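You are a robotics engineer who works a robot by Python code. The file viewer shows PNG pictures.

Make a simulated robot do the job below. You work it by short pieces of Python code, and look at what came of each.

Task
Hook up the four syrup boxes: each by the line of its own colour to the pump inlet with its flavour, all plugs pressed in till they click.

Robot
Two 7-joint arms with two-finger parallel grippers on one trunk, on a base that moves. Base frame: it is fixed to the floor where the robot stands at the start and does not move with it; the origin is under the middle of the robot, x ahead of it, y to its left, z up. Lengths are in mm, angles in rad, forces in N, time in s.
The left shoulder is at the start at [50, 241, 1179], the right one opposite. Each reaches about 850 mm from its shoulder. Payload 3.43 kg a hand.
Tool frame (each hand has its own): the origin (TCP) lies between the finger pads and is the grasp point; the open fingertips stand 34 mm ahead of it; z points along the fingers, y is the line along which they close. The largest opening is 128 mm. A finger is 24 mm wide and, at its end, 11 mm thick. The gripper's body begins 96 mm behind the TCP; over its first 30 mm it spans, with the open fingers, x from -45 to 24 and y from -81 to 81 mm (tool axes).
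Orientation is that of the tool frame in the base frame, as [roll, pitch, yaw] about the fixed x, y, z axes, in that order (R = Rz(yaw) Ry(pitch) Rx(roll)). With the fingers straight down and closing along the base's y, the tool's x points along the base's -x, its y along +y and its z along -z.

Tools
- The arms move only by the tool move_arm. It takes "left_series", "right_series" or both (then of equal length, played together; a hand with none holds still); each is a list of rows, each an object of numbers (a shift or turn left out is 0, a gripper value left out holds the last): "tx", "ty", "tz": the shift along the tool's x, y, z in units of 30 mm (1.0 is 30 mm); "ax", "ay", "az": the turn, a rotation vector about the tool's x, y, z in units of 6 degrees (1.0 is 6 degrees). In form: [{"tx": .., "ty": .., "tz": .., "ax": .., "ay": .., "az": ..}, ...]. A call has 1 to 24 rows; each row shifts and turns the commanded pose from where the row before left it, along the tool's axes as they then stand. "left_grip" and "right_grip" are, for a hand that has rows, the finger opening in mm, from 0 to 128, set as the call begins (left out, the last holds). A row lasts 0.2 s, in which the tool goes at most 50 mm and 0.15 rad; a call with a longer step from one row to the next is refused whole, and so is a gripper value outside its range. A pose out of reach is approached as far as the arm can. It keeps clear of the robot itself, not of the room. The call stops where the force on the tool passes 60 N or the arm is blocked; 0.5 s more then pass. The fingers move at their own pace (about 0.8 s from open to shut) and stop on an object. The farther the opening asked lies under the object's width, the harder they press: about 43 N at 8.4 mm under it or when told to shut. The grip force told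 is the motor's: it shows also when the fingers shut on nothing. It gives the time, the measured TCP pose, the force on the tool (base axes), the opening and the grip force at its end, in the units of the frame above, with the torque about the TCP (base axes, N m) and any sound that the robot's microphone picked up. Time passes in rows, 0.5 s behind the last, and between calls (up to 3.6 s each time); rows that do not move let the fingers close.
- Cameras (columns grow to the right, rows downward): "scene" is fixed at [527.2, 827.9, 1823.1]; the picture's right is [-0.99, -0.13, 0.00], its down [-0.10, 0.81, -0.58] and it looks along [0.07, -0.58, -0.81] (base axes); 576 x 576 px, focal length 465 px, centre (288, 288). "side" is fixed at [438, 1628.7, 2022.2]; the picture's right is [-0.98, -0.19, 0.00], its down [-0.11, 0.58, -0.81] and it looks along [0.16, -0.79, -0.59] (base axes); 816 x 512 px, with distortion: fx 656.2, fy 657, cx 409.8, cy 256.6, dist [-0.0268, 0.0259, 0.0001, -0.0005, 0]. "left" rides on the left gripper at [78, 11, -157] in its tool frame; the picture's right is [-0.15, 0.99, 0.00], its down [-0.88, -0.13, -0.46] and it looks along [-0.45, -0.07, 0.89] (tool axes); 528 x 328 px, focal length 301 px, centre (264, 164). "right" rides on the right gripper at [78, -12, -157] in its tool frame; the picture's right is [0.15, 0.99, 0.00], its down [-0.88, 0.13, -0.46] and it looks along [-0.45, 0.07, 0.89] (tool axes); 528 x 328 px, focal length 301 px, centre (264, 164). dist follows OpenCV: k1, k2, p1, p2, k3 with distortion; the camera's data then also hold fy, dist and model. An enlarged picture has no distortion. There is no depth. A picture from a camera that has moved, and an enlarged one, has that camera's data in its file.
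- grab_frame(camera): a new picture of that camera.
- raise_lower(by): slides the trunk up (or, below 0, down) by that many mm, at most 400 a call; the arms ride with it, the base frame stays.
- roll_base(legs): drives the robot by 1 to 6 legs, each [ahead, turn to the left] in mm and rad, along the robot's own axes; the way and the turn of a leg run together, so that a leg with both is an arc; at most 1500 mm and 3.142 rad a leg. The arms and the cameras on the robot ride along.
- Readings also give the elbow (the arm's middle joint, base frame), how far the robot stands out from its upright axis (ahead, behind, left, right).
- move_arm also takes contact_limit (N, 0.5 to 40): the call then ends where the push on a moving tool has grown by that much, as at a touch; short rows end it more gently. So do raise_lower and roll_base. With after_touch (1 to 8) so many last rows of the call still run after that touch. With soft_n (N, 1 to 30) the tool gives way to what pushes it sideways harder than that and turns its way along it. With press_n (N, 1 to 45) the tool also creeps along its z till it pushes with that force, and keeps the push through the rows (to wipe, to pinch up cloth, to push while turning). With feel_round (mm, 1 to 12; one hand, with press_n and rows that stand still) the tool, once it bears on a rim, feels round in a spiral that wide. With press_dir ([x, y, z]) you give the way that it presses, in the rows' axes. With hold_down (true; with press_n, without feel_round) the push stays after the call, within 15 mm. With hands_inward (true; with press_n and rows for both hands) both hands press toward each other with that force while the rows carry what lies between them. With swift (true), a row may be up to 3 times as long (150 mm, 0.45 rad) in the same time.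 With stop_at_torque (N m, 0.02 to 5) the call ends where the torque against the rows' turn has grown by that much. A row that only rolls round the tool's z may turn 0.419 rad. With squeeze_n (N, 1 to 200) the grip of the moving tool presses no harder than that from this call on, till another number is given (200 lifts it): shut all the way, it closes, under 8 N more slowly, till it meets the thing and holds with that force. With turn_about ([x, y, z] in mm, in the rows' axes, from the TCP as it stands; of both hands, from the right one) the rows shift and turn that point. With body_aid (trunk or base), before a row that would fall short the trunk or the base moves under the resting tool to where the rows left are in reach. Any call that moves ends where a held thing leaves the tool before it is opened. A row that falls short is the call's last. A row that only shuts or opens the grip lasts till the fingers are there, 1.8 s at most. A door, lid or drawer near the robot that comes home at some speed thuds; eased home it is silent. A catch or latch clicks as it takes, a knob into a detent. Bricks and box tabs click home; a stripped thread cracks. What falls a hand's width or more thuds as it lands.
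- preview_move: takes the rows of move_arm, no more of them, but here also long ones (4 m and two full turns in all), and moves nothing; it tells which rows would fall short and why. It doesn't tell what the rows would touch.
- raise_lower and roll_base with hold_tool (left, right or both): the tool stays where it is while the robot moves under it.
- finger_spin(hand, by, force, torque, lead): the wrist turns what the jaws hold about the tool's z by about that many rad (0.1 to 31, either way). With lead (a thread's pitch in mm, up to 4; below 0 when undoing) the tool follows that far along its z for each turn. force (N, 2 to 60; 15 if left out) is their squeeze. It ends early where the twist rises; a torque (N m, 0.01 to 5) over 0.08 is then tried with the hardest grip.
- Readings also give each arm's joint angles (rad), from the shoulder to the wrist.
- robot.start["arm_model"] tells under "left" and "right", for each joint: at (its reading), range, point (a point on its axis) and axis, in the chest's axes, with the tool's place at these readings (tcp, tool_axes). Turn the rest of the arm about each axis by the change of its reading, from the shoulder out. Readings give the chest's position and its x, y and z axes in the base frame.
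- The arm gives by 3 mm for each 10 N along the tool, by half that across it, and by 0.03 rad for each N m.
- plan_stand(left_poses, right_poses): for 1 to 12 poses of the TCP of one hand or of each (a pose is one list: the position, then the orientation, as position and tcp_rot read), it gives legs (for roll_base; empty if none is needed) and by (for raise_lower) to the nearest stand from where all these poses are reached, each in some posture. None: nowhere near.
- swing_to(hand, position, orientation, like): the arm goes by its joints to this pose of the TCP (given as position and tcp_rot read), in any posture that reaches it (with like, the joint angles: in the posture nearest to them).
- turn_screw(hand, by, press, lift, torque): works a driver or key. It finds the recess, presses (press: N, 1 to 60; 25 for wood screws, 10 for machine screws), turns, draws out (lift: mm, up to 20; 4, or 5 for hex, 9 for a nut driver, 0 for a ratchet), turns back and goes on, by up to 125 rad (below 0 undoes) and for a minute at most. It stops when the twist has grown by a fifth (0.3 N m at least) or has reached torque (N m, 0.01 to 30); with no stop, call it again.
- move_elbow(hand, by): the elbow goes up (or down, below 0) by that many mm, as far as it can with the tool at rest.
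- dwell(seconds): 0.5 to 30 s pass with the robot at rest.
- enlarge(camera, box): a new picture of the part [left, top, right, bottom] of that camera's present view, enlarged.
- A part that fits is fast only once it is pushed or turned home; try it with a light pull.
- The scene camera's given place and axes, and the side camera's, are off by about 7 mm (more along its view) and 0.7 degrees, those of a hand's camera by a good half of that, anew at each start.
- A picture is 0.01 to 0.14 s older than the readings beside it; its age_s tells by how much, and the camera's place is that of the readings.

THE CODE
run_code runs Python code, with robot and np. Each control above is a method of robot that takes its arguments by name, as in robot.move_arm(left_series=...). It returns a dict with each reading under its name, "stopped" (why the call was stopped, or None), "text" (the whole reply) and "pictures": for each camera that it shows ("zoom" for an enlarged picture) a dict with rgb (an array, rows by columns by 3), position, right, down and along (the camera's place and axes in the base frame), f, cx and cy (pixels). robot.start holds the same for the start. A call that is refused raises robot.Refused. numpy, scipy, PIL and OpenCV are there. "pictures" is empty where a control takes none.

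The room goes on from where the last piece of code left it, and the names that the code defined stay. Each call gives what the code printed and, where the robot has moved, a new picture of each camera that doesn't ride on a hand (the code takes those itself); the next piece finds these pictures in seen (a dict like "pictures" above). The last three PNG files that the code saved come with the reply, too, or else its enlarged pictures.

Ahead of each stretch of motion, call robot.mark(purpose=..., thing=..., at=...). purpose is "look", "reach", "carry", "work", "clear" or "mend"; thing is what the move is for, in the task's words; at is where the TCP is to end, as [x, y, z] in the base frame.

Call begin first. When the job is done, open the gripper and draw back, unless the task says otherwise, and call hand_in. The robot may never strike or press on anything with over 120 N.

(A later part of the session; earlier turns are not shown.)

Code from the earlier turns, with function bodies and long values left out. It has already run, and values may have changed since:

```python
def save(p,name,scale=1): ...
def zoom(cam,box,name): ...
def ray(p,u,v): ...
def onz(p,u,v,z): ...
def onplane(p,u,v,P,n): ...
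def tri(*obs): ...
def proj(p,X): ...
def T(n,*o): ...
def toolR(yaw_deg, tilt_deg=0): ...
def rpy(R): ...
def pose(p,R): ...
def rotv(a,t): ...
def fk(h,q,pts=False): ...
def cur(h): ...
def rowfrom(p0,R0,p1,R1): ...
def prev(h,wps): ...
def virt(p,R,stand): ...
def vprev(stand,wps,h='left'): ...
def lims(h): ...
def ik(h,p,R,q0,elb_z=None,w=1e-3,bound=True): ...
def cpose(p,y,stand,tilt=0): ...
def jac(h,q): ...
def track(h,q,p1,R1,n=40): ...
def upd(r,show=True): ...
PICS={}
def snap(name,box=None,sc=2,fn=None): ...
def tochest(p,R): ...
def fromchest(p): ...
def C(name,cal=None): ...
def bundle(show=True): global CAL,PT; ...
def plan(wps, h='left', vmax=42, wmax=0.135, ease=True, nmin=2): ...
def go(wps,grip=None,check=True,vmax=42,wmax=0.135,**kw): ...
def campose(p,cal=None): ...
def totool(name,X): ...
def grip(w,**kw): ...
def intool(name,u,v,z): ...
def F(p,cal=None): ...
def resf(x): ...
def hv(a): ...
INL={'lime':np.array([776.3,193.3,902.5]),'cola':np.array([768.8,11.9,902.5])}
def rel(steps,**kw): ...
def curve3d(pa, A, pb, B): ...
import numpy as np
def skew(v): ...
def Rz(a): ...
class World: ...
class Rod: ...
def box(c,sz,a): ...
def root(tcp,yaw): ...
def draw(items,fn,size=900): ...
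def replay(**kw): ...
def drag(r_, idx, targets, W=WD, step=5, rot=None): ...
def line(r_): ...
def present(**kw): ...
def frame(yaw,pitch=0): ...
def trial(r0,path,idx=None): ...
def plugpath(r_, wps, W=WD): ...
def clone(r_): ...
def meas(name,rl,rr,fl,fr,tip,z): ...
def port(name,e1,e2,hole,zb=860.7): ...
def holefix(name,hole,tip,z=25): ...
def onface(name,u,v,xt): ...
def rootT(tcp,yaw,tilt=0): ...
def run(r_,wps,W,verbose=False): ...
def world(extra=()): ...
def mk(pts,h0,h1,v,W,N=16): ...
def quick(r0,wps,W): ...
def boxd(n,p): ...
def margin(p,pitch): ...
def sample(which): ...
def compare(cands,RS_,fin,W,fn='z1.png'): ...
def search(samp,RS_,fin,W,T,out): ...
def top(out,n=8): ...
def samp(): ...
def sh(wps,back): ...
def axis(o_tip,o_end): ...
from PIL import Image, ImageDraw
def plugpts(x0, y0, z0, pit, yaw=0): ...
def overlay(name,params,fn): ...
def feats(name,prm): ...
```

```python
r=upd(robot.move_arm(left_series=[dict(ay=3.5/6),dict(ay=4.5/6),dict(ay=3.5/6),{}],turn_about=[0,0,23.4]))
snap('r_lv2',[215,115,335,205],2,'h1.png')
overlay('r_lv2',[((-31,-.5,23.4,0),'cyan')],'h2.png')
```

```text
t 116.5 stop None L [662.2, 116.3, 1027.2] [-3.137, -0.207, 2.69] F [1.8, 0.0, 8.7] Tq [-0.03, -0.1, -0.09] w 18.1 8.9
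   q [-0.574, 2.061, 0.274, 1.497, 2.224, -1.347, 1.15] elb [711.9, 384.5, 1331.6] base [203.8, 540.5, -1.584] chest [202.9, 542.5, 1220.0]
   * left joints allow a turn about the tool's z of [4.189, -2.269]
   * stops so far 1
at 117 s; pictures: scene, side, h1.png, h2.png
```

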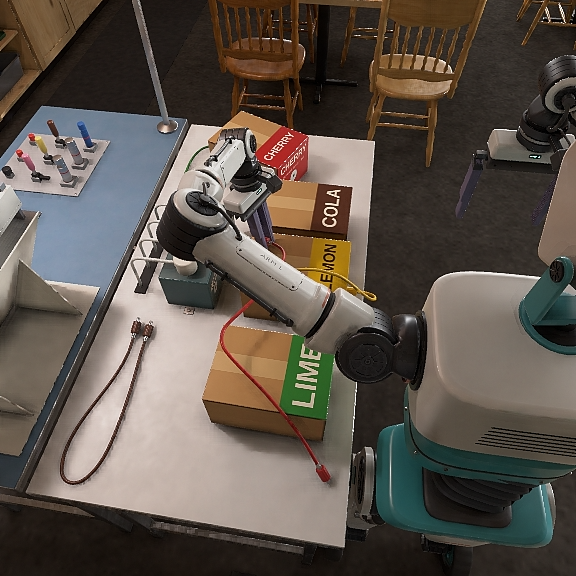

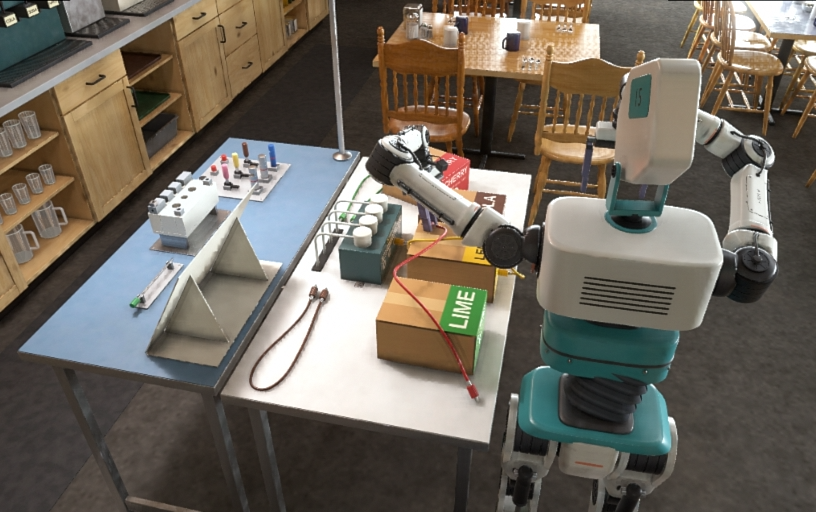

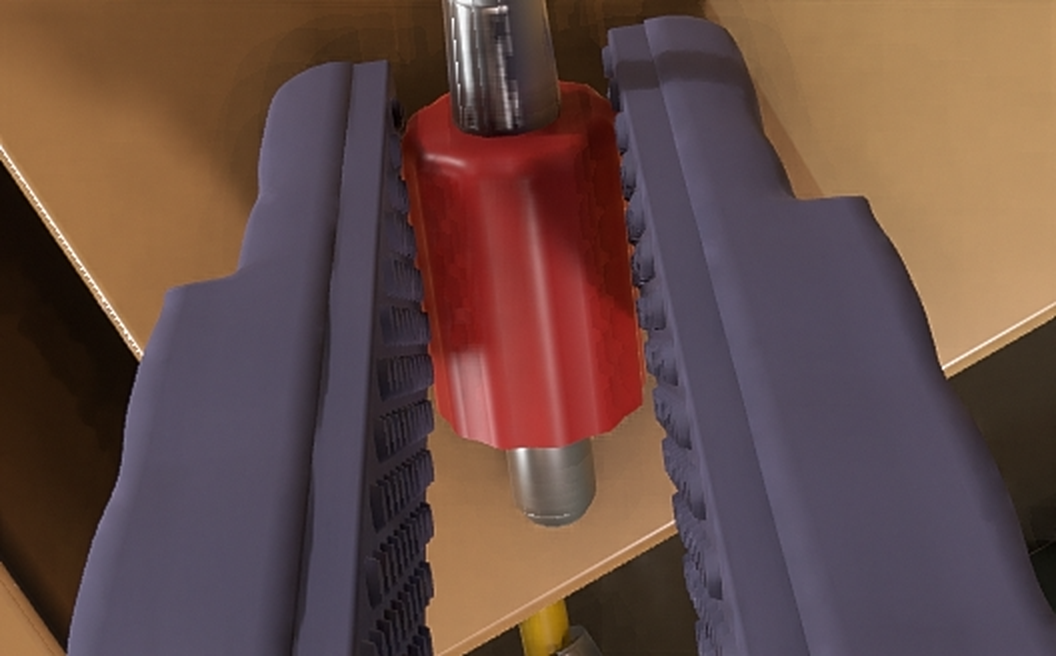

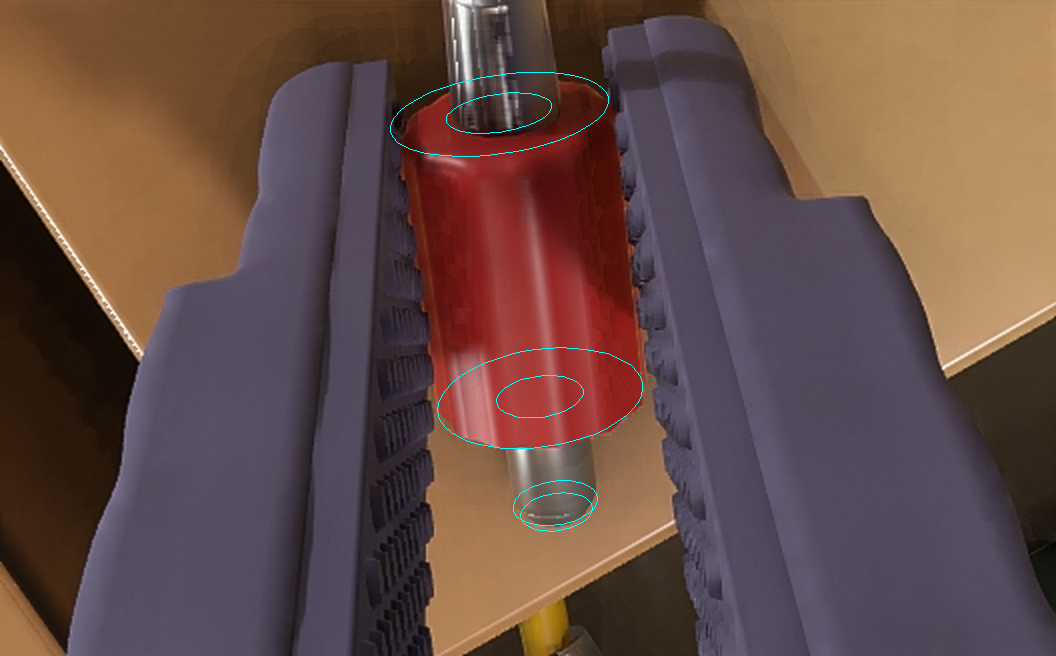

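```python
r=upd(robot.move_arm(left_series=[{}],left_grip=0,squeeze_n=200))
robot.mark(purpose='carry',thing='red plug to the cherry inlet of the pump',at=[739,134,930])
r=go([((672,120,1052),-36,-5),((728,144,1046),-72,0),((739,150,1000),-78,0)],vmax=30)
snap('f1',None,2,'h1.png')
zoom('scene',[130,190,390,450],'s1.png')
zoom('side',[330,170,530,370],'s2.png')
```

```text
t 121.8 stop None L [662.0, 116.2, 1027.1] [-3.141, -0.201, 2.688] F [2.2, 0.6, 10.4] Tq [-0.03, -0.13, -0.08] w 17.3 42.9
   q [-0.579, 2.066, 0.274, 1.496, 2.222, -1.347, 1.15] elb [710.9, 384.2, 1338.7] base [203.8, 540.5, -1.584] chest [202.7, 542.7, 1220.0]
   * left_mean force [1.84, 0.03, 9.59]
   * right_mean force [-0.04, 0.27, 0.15]
   * left joints allow a turn about the tool's z of [4.189, -2.269]
   * stops so far 1
t 124.7 stop None L [738.3, 151.9, 991.8] [-3.141, -0.007, 1.777] F [-0.1, 0.7, 0.7] Tq [-0.01, -0.01, 0.01] w 17.0 43.3
   q [-0.258, 1.773, 0.096, 1.623, 1.763, -1.401, 0.297] elb [743.9, 447.6, 1279.0] base [203.8, 540.5, -1.584] chest [203.5, 541.1, 1221.0]
   * left joints allow a turn about the tool's z of [3.316, -2.793]
   * stops so far 1
at 125 s; pictures: scene, side, h1.png, s1.png, s2.png
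```

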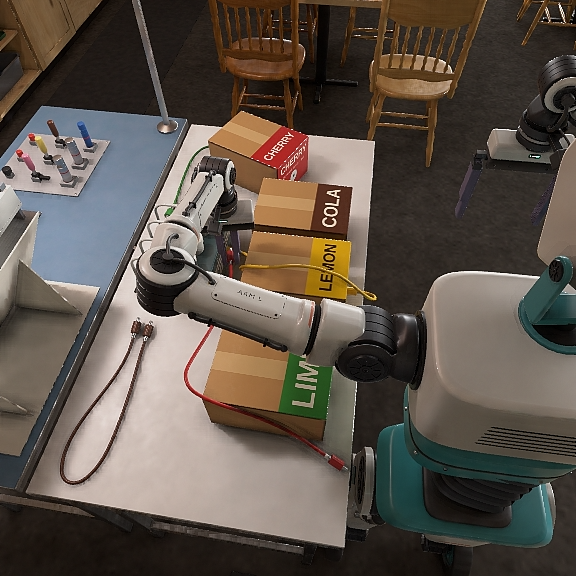

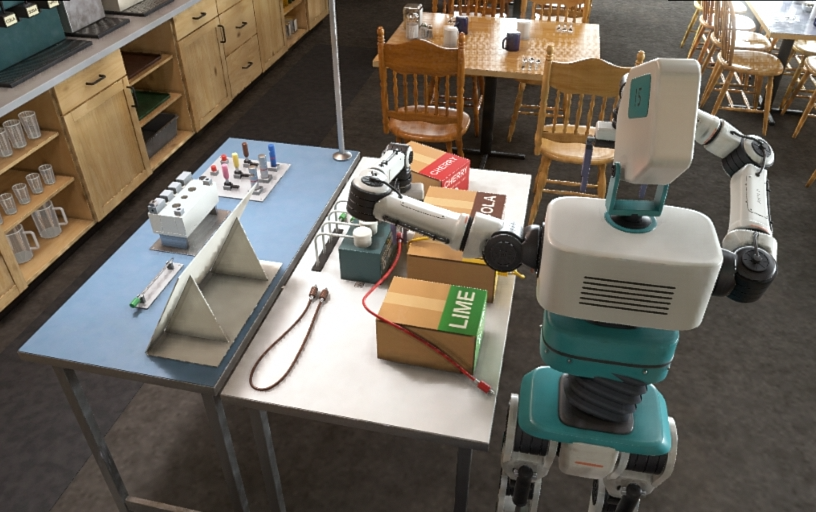

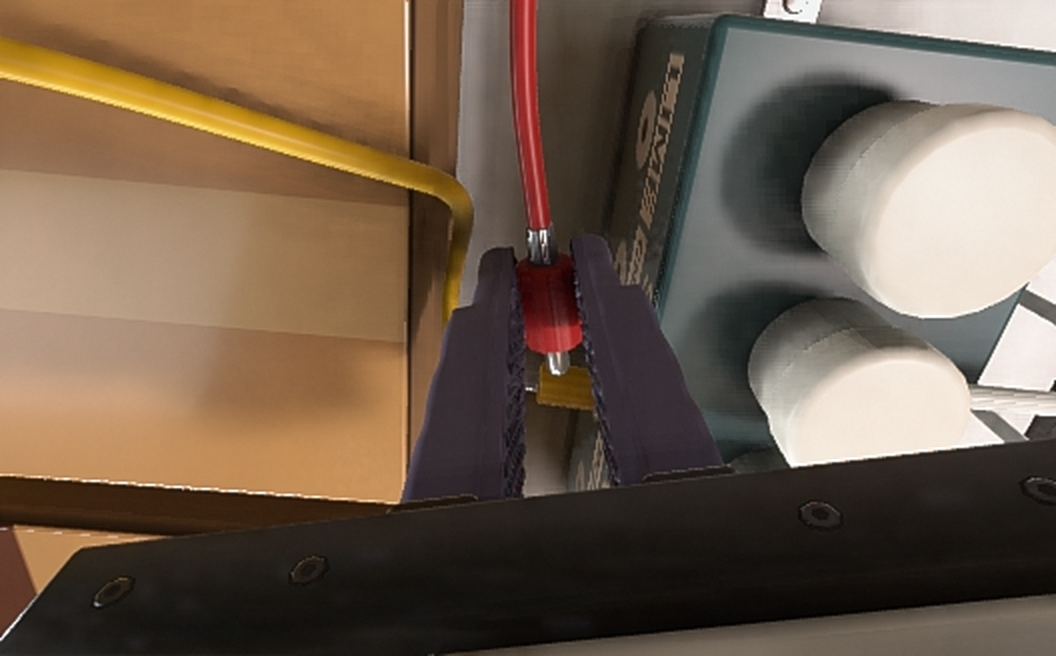

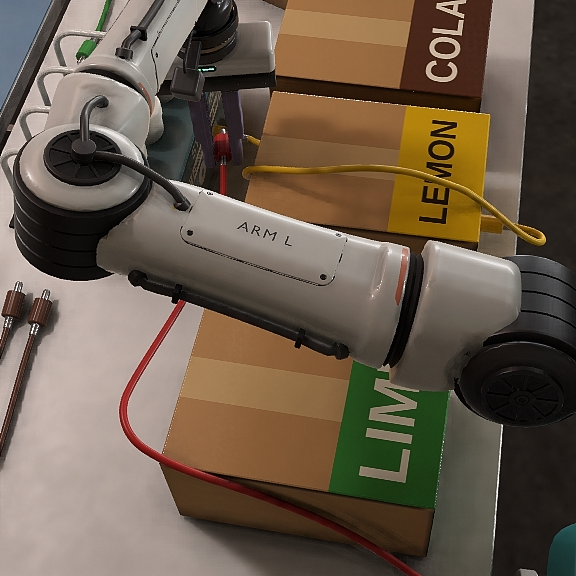

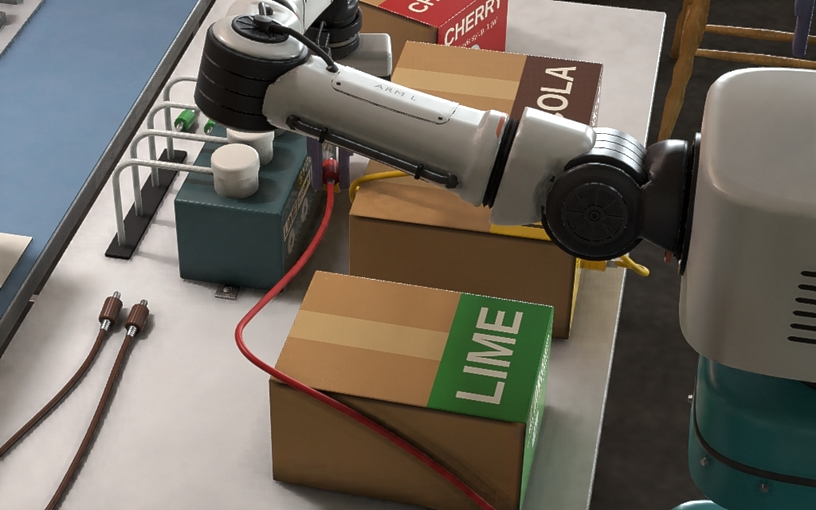

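```python
r=go([((738,151,945),-78,0),((737,148,932),-68,0),((737,141,931),-35,0)],vmax=22,wmax=0.11)
snap('f2',None,2,'h1.png')
snap('f2z',[215,115,335,205],2,'h2.png')
zoom('scene',[130,240,390,520],'s1.png')
```

```text
t 127.4 stop None L [738.2, 139.0, 932.8] [-3.135, 0.003, 2.534] F [1.4, 1.3, -0.6] Tq [0.04, 0.0, -0.15] w 17.0 42.6
   q [-0.557, 1.854, 0.147, 1.578, 1.833, -1.147, 1.031] elb [738.2, 417.9, 1285.0] base [203.8, 540.5, -1.584] chest [203.5, 541.3, 1221.0]
   * left joints allow a turn about the tool's z of [4.014, -2.443]
   * stops so far 1
at 127 s; pictures: scene, side, h1.png, h2.png, s1.png
```

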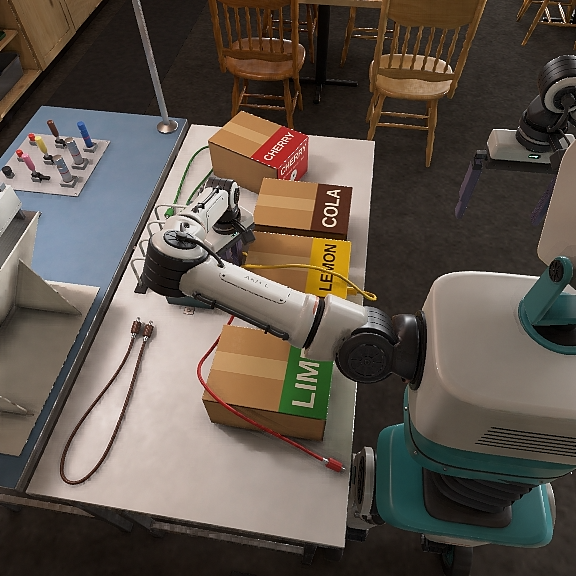

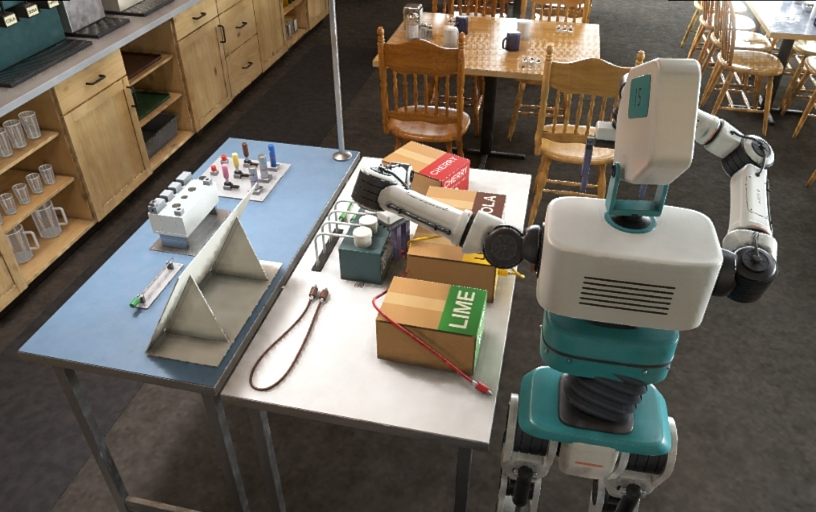

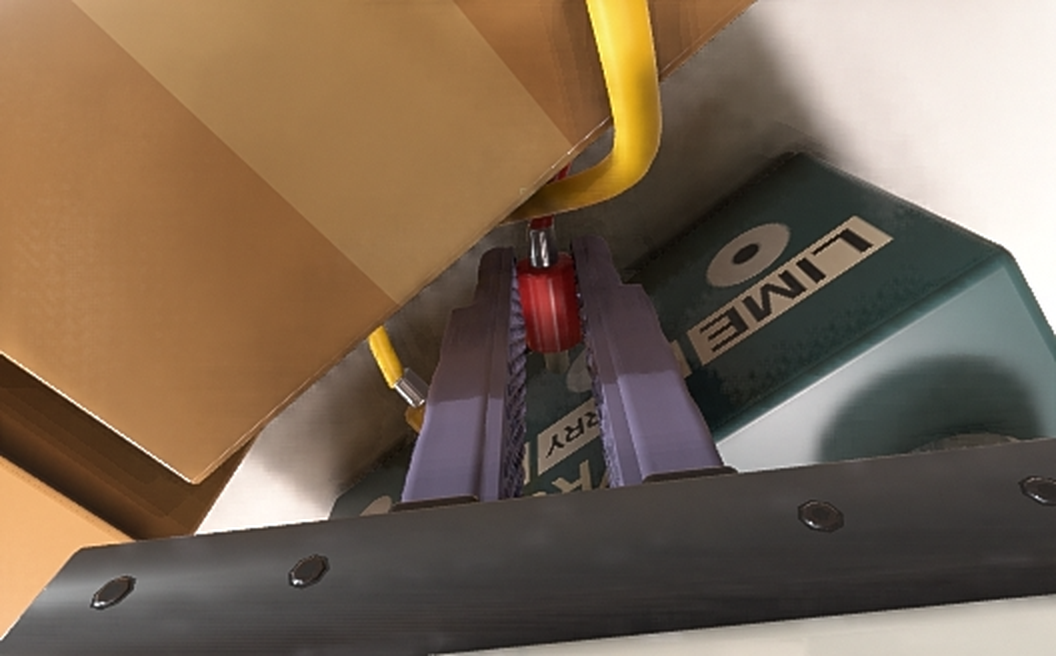

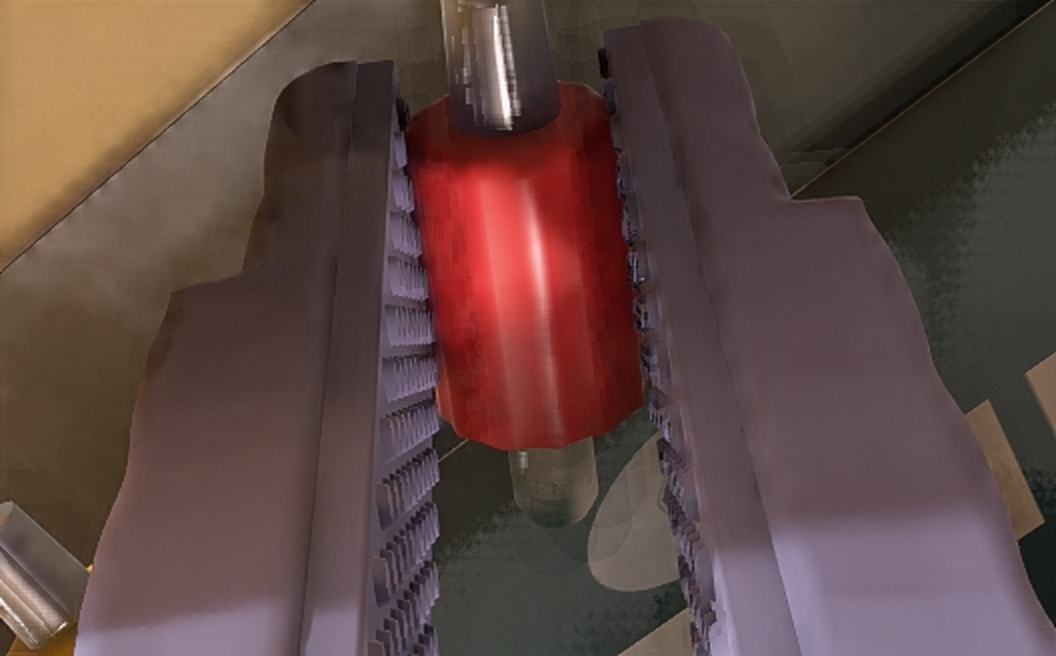

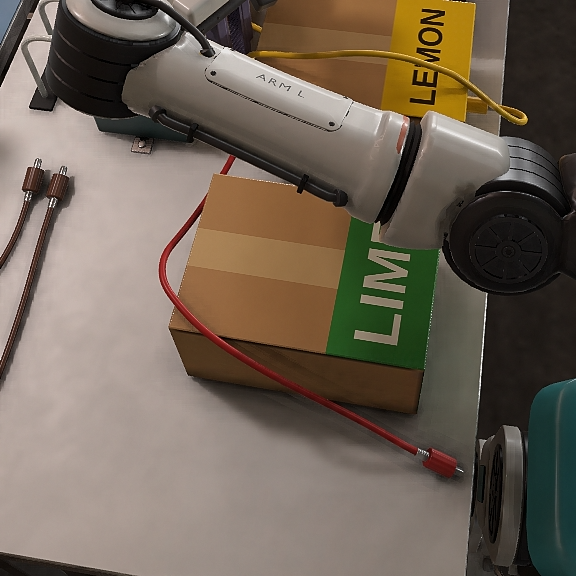

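```python
r=go([((738.5,135.5,930.5),-2.0,0)],vmax=22,wmax=0.11)
snap('f3z',[215,120,335,210],2,'h2.png')
snap('f3',None,2,'h1.png')
p,R=cur('left');print('tip',p+R@np.array([-31,-.7,25]),'yaw',np.degrees(np.arctan2(-R[1,0],-R[0,0])),INL['cherry'])
```

```text
t 129.5 stop None L [740.4, 139.2, 929.2] [3.128, 0.004, 3.099] F [5.1, 3.5, 0.4] Tq [0.1, -0.06, -0.28] w 17.0 43.2
   q [-0.586, 1.929, 0.105, 1.56, 1.906, -1.1, 1.581] elb [731.0, 404.4, 1298.5] base [203.8, 540.5, -1.584] chest [204.0, 542.1, 1218.3]
   * left joints allow a turn about the tool's z of [4.538, -1.92]
   * stops so far 1
tip [771.46 137.52 904.32] yaw -2.440379288957876 [773.8  132.83 905.  ]
at 129 s; pictures: scene, side, h2.png, h1.png
```

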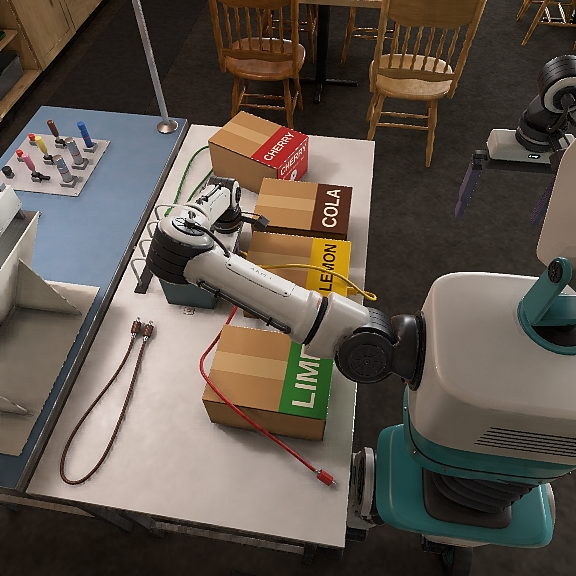

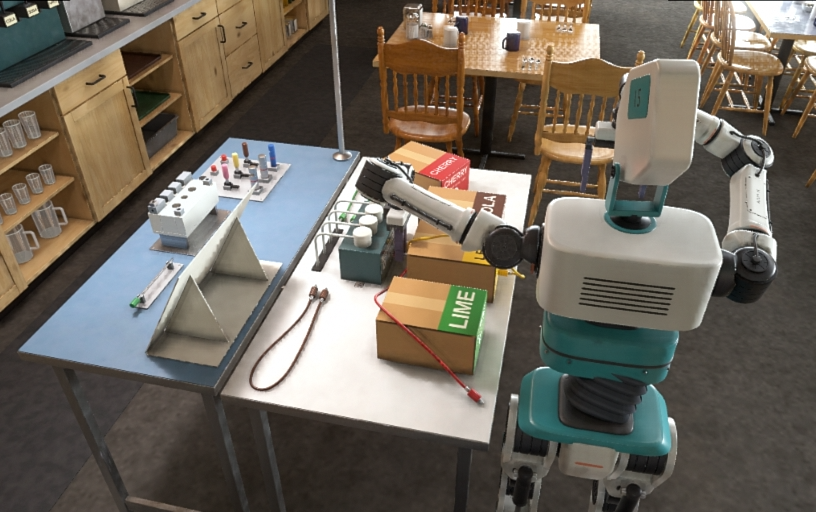

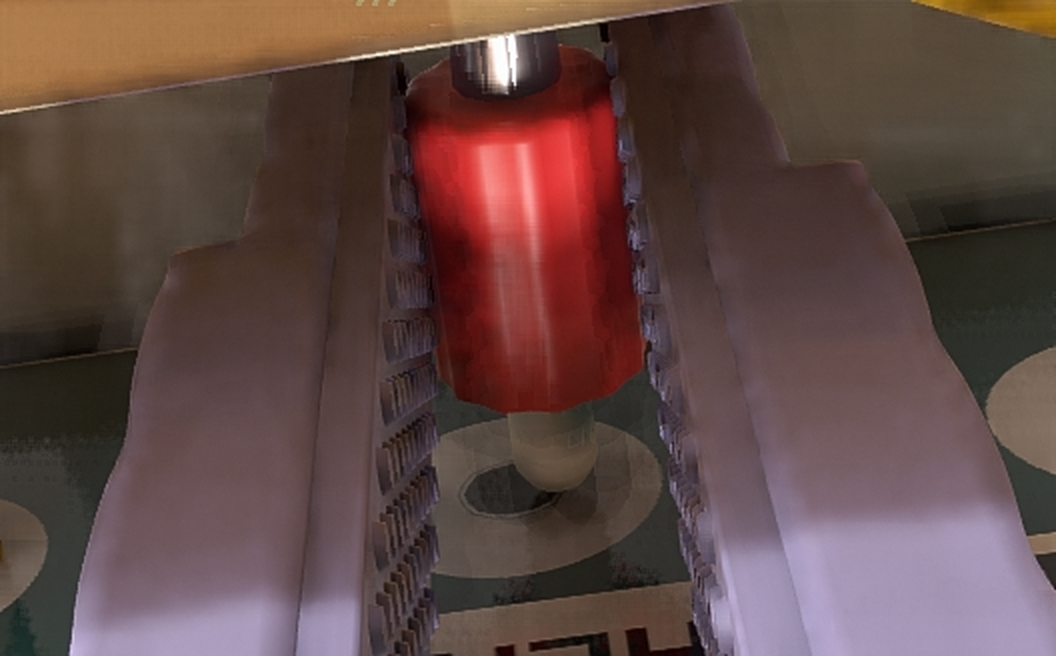

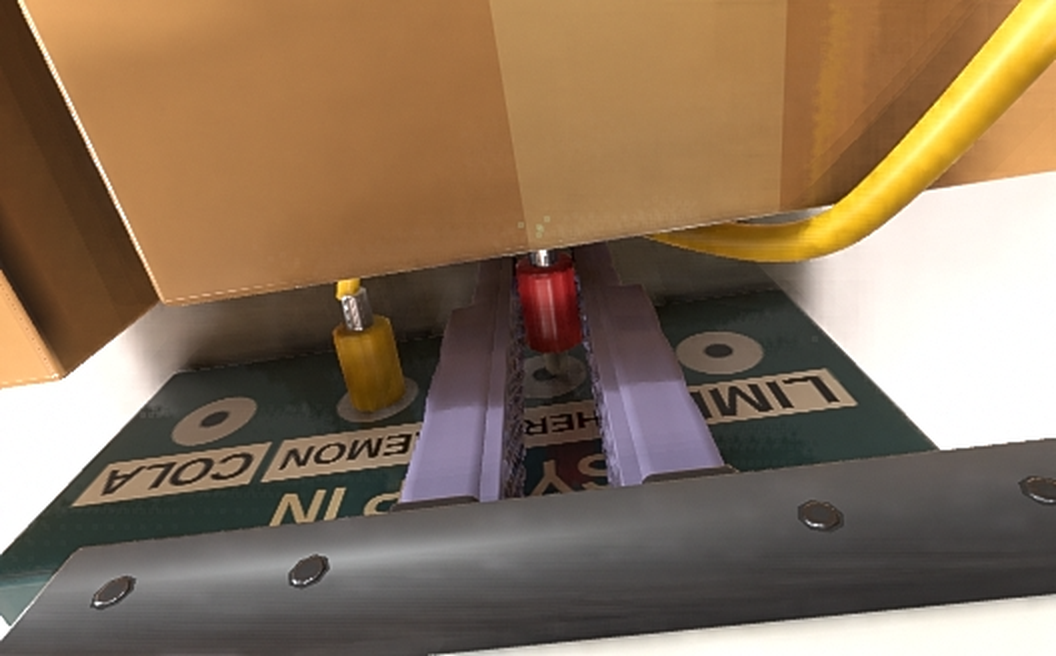

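```python
d=holefix('f3z',(513,490),(555,469))
print(onz(C('f3z'),513,490,905))
r=rel([(0,-2.3,-0.4),(0,-2.3,-0.4)])
snap('f4z',[215,120,335,210],2,'h2.png')
p,R=cur('left');print('tip',p+R@np.array([-31,-.7,25]))
```

```text
hole [-32.97  -4.86  25.  ] tip [-31.24  -0.59  25.  ] diff [-1.73 -4.26 -0.  ]
[771.92 132.97 905.  ]
t 130.3 stop None L [740.5, 134.0, 929.4] [3.134, 0.005, 3.102] F [4.2, 3.3, 0.0] Tq [0.07, -0.04, -0.28] w 17.0 42.9
   q [-0.613, 1.939, 0.126, 1.543, 1.92, -1.096, 1.571] elb [731.9, 398.9, 1299.5] base [203.8, 540.5, -1.584] chest [204.0, 542.2, 1218.3]
   * left joints allow a turn about the tool's z of [4.538, -1.92]
   * stops so far 1
tip [771.58 132.26 904.55]
at 130 s; pictures: scene, side, h2.png
```

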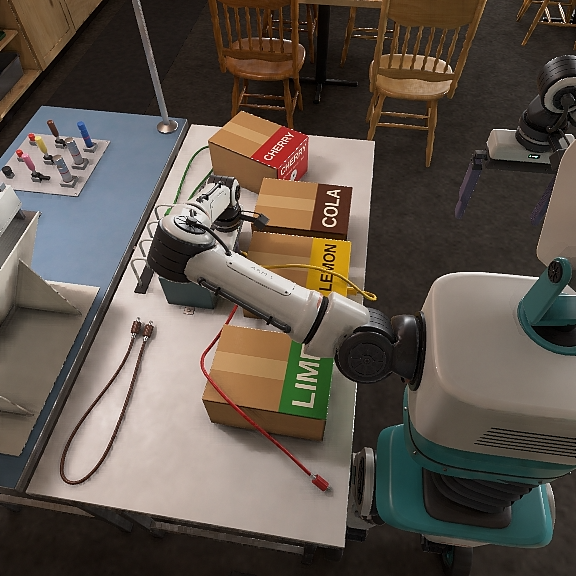

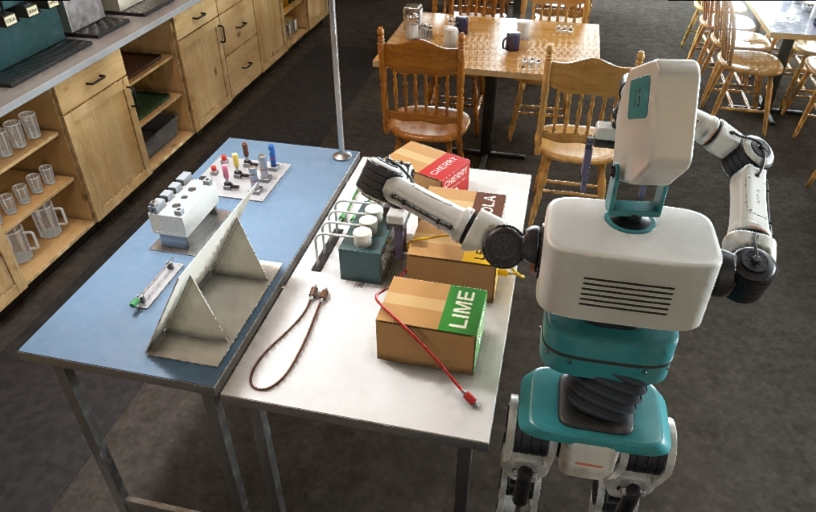

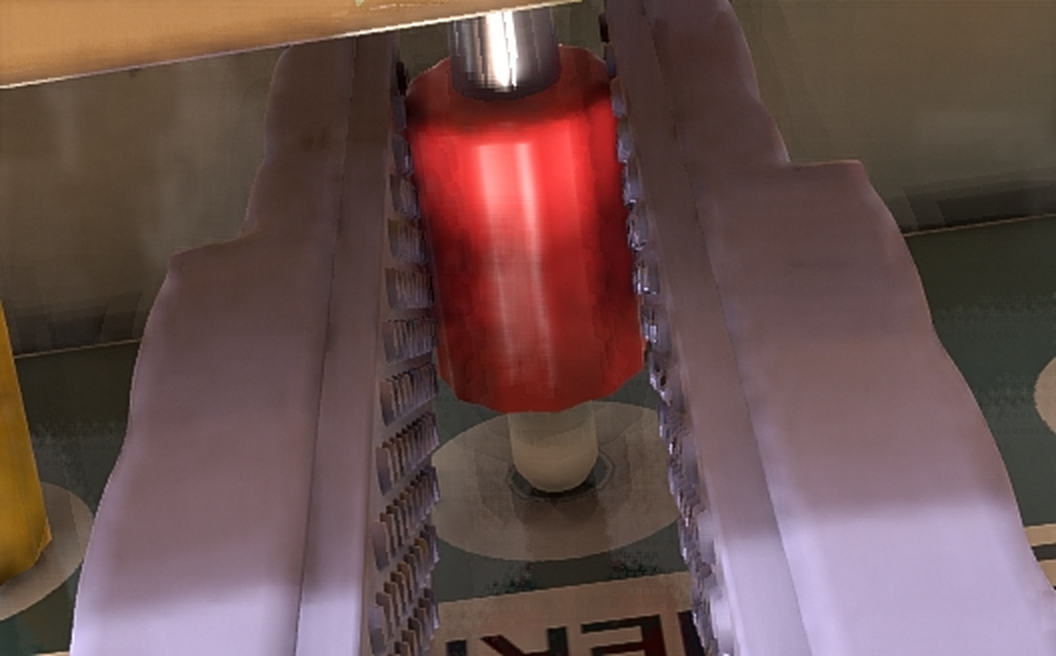

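```python
X,hd=port('f4z',(0,357),(1030,219),(560,478))
print(totool('f4z',X))
X,hd=port('f3z',(0,367),(1056,221),(513,490))
print(totool('f3z',X))
for n in ['a3z','a4z','b1z','b2z','b3z','b4z','b5z','d8z','d9z','d10z','d11z']:
    p=PICS[n];print(n,p['cx'],p['cy'],p['f'],p['tcp'])
```

```text
[771.55  70.13 860.7 ] [776.62 188.01 860.7 ] heading -2.46 port [774.23 132.47 902.8 ]
[-33.45  -0.29  26.9 ]
[771.12  75.2  860.7 ] [776.26 196.1  860.7 ] heading -2.44 port [773.57 132.8  902.3 ]
[-34.23  -4.96  27.07]
a3z 223.9 178.6 1098.6 [788.4 297.9 894.4]
a4z 223.9 178.6 1098.6 [788.4 297.9 894.4]
b1z 223.9 215.0 1098.6 [735.9 126.2 940.3]
b2z 223.9 160.4 1098.6 [740.5  73.8 928.6]
b3z 223.9 160.4 1098.6 [748.6  74.  931.2]
b4z 223.9 160.4 1098.6 [753.8  73.3 931.4]
b5z 223.9 160.4 1098.6 [752.   74.8 930.6]
d8z 223.9 160.4 1098.6 [427.4 169.9 932.5]
d9z 223.9 160.4 1098.6 [427.4 169.1 929.3]
d10z 223.9 160.4 1098.6 [440.5 168.4 930. ]
d11z 223.9 160.4 1098.6 [440.  170.1 929.8]
at 130 s; pictures: none, as the robot has not moved
```

```python
save(PICS['b2z'],'h1.png',2);save(PICS['b3z'],'h2.png',2);save(PICS['b5z'],'h3.png',2)
```

```text
at 130 s; pictures: h1.png, h2.png, h3.png
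```

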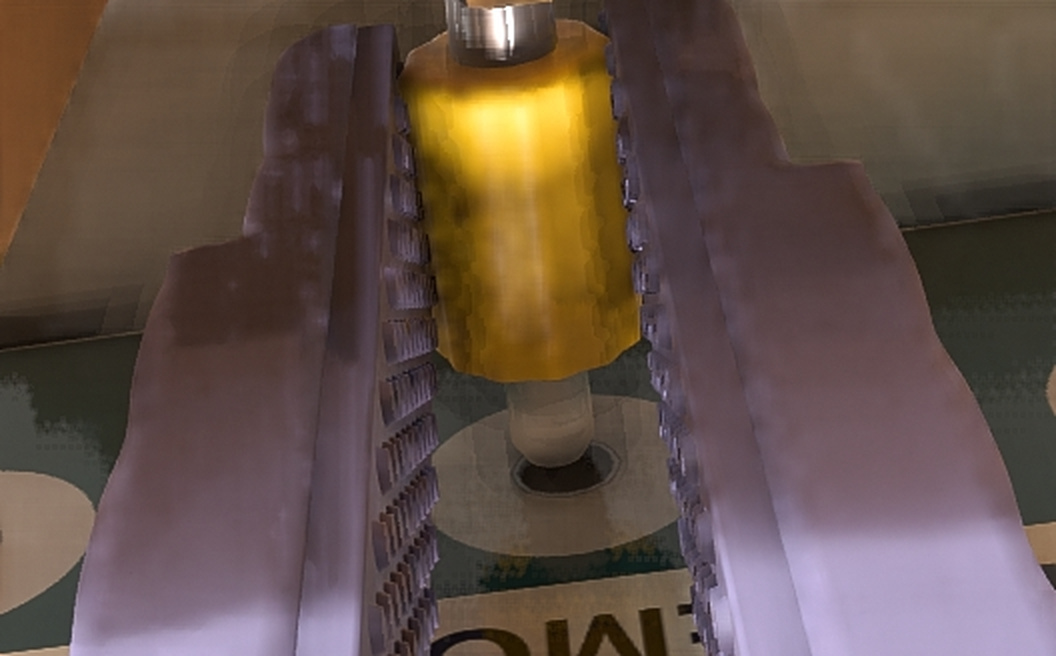

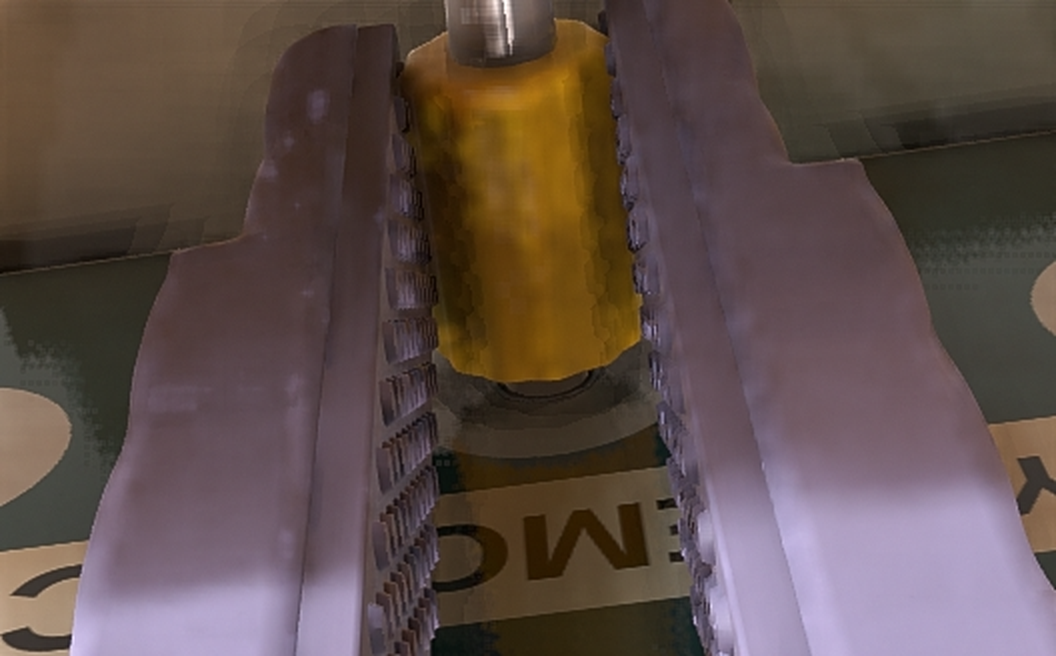

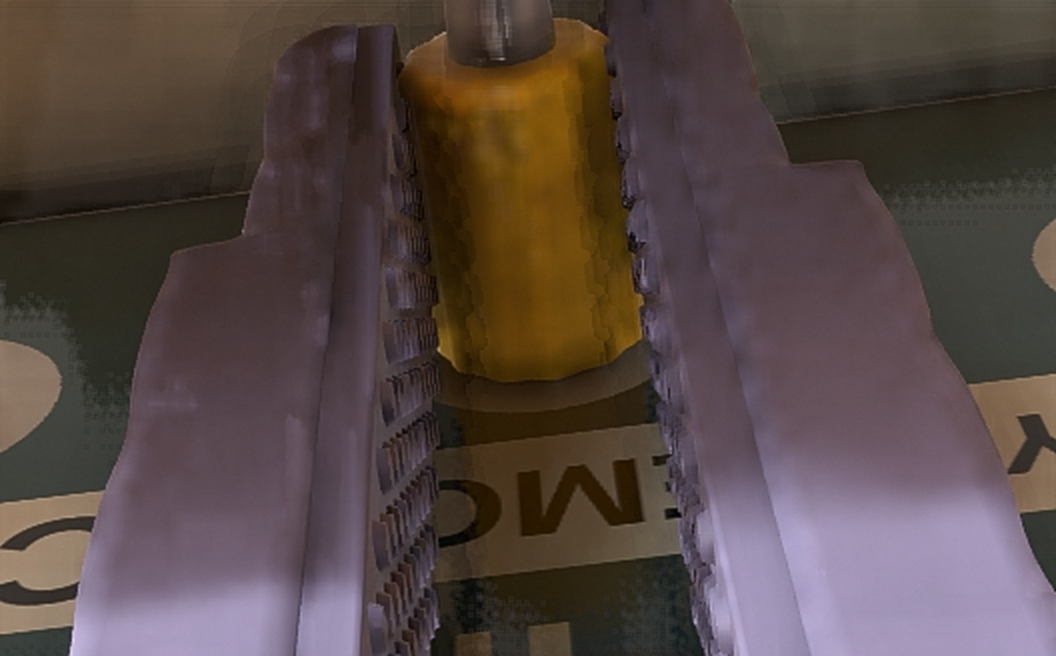

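```python
robot.mark(purpose='work',thing='red plug into the cherry inlet',at=[756,133.5,930])
r=rel([(-0.3,0.3,-0.8)]+[(-2.2,0,0)]*12,contact_limit=22)
snap('f5z',[215,120,335,210],2,'h2.png')
```

```text
t 132.8 stop stopped in row 10 (left hand): the force on the tool changed by as much as was asked; the commanded pose now lies on the row's line, as far along as the tool got L [741.8, 133.5, 931.6] [3.13, -0.021, 3.096] F [-4.8, 3.9, 2.3] Tq [0.1, 0.03, -0.24] w 17.0 43.0
   q [-0.627, 1.929, 0.145, 1.511, 1.95, -1.114, 1.527] elb [734.8, 404.3, 1296.2] base [204.0, 540.5, -1.584] chest [202.0, 542.5, 1219.2]
   * left joints allow a turn about the tool's z of [4.538, -1.92]
   * stops so far 1
   * stopped in row 10 (left hand) the force on the tool changed by as much as was asked; the commanded pose now lies on the row's line, as far along as the tool got
at 133 s; pictures: scene, side, h2.png
```

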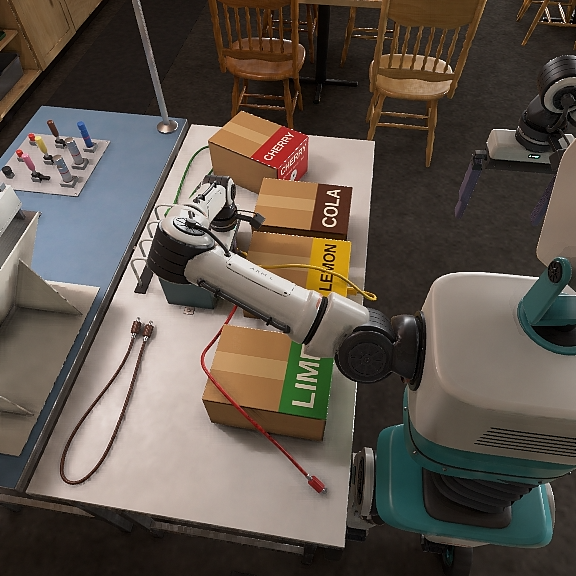

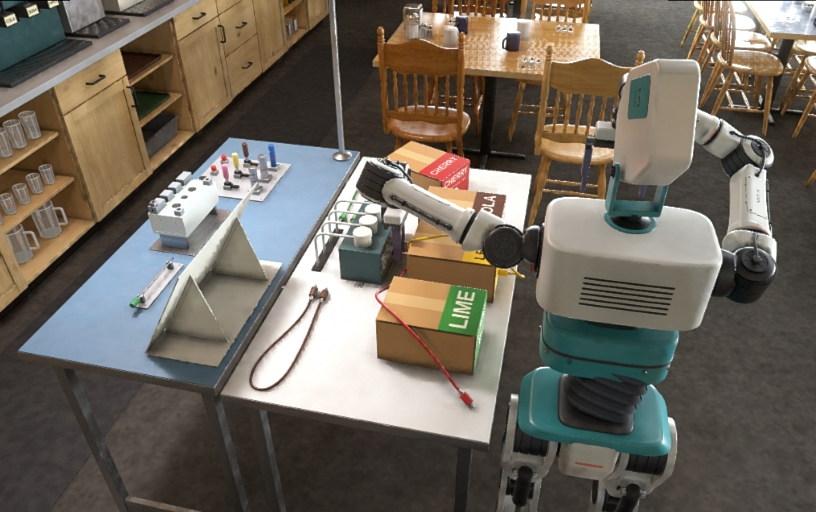

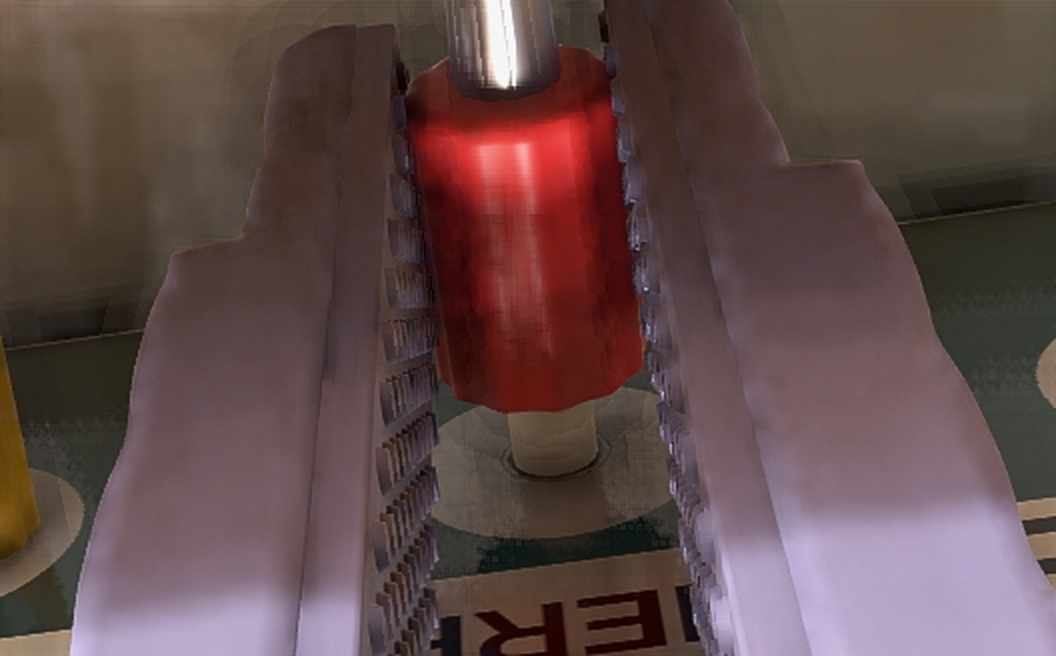

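```python
snap('f5y',[250,160,310,198],2,'h1.png')
save(PICS['d8z'],'h2.png',2);save(PICS['d9z'],'h3.png',2)
X,hd=port('f5z',(0,349),(1056,203),(554,457))
print(totool('f5z',X), cur('left'))
```

```text
[771.29  70.41 860.7 ] [776.63 191.02 860.7 ] heading -2.53 port [774.02 131.93 902.68]
[-31.19  -0.58  27.15] (array([741.8, 133.5, 931.6]), array([[-1.  ,  0.05, -0.02],
       [ 0.05,  1.  ,  0.01],
       [ 0.02,  0.01, -1.  ]]))
at 133 s; pictures: h1.png, h2.png, h3.png
```

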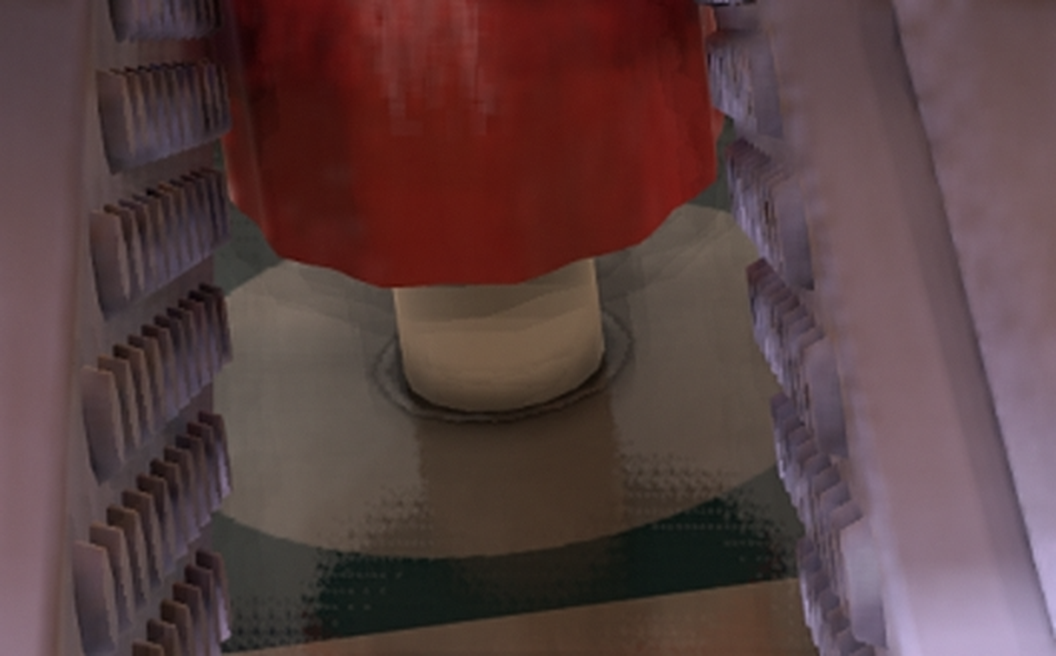

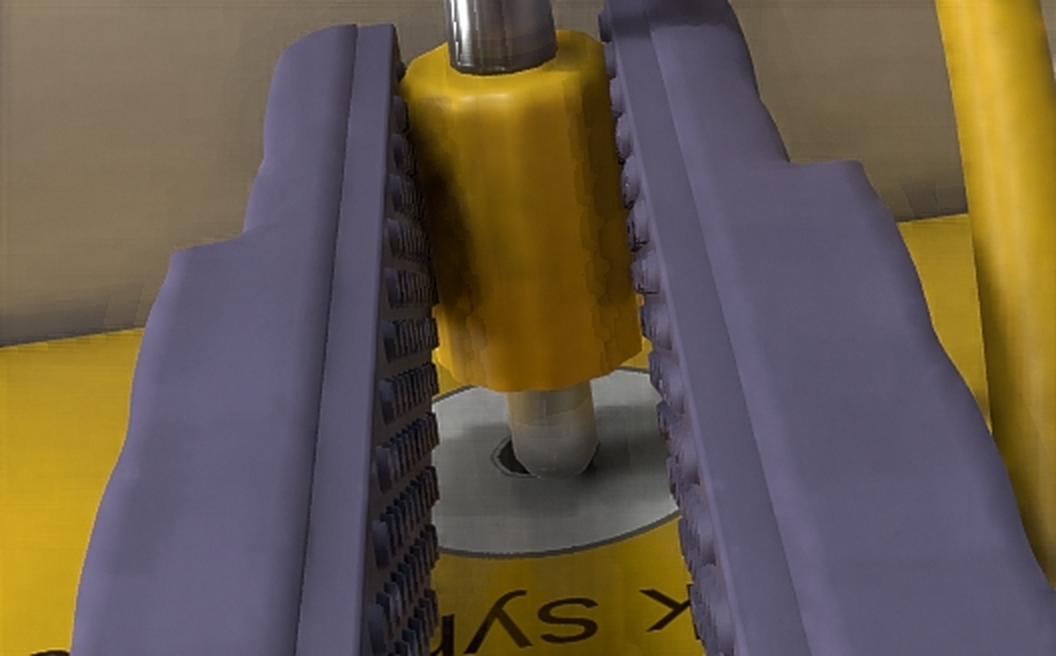

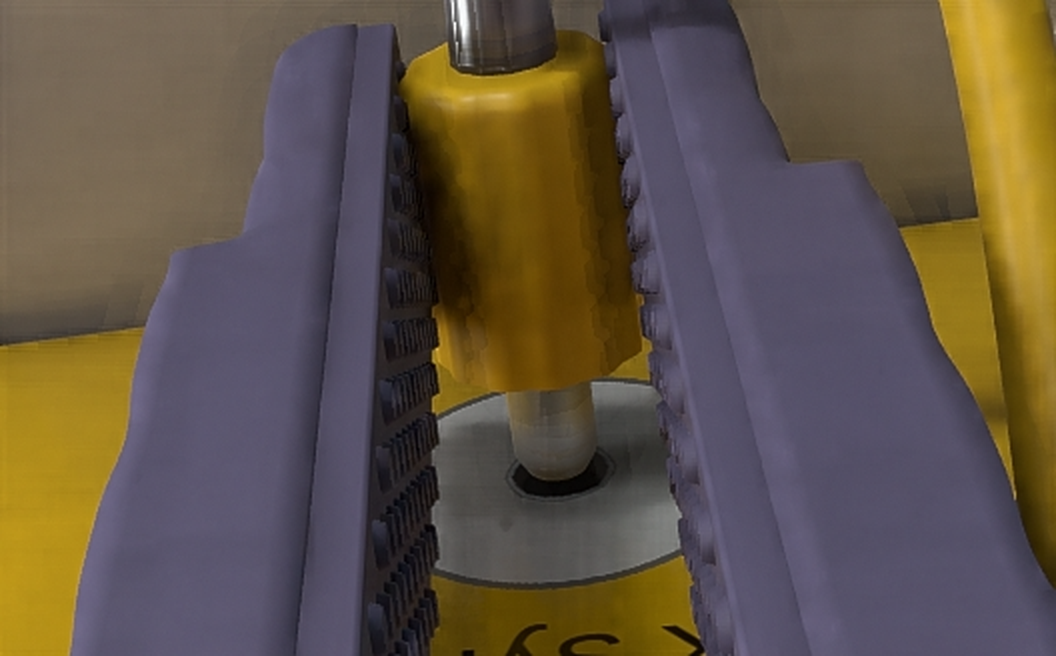

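```python
rows=[dict(tx=1.5/30,ay=-2/6,tz=0.5/30),dict(ay=-2/6,tz=0.5/30)]
r=upd(robot.move_arm(left_series=rows,turn_about=[-31,0,25]))
snap('f6y',[250,160,310,198],2,'h1.png')
r=rel([(-2.2,0,0.11)]*11,contact_limit=22)
snap('f6z',[215,120,335,210],2,'h2.png')
```

```text
t 133.9 stop None L [743.5, 133.9, 926.0] [3.127, 0.063, 3.101] F [2.9, 3.3, -2.9] Tq [0.08, 0.16, -0.19] w 17.0 43.2
   q [-0.62, 1.965, 0.108, 1.574, 1.868, -1.066, 1.635] elb [728.0, 395.2, 1309.7] base [203.8, 540.5, -1.584] chest [202.5, 543.2, 1218.1]
   * left joints allow a turn about the tool's z of [4.712, -1.92]
   * stops so far 1
t 136.9 stop stopped in row 11 (left hand): the force on the tool changed by as much as was asked; the commanded pose now lies on the row's line, as far along as the tool got L [753.8, 134.4, 928.2] [3.127, 0.034, 3.105] F [-2.1, 2.0, 2.0] Tq [0.04, -0.04, -0.08] w 17.0 43.0
   q [-0.639, 1.944, 0.133, 1.511, 1.906, -1.089, 1.562] elb [730.7, 398.2, 1298.4] base [204.0, 540.4, -1.584] chest [203.1, 541.5, 1218.6]
   * left joints allow a turn about the tool's z of [4.538, -1.92]
   * heard snap
   * stops so far 1
   * stopped in row 11 (left hand) the force on the tool changed by as much as was asked; the commanded pose now lies on the row's line, as far along as the tool got
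at 137 s; pictures: scene, side, h1.png, h2.png
```

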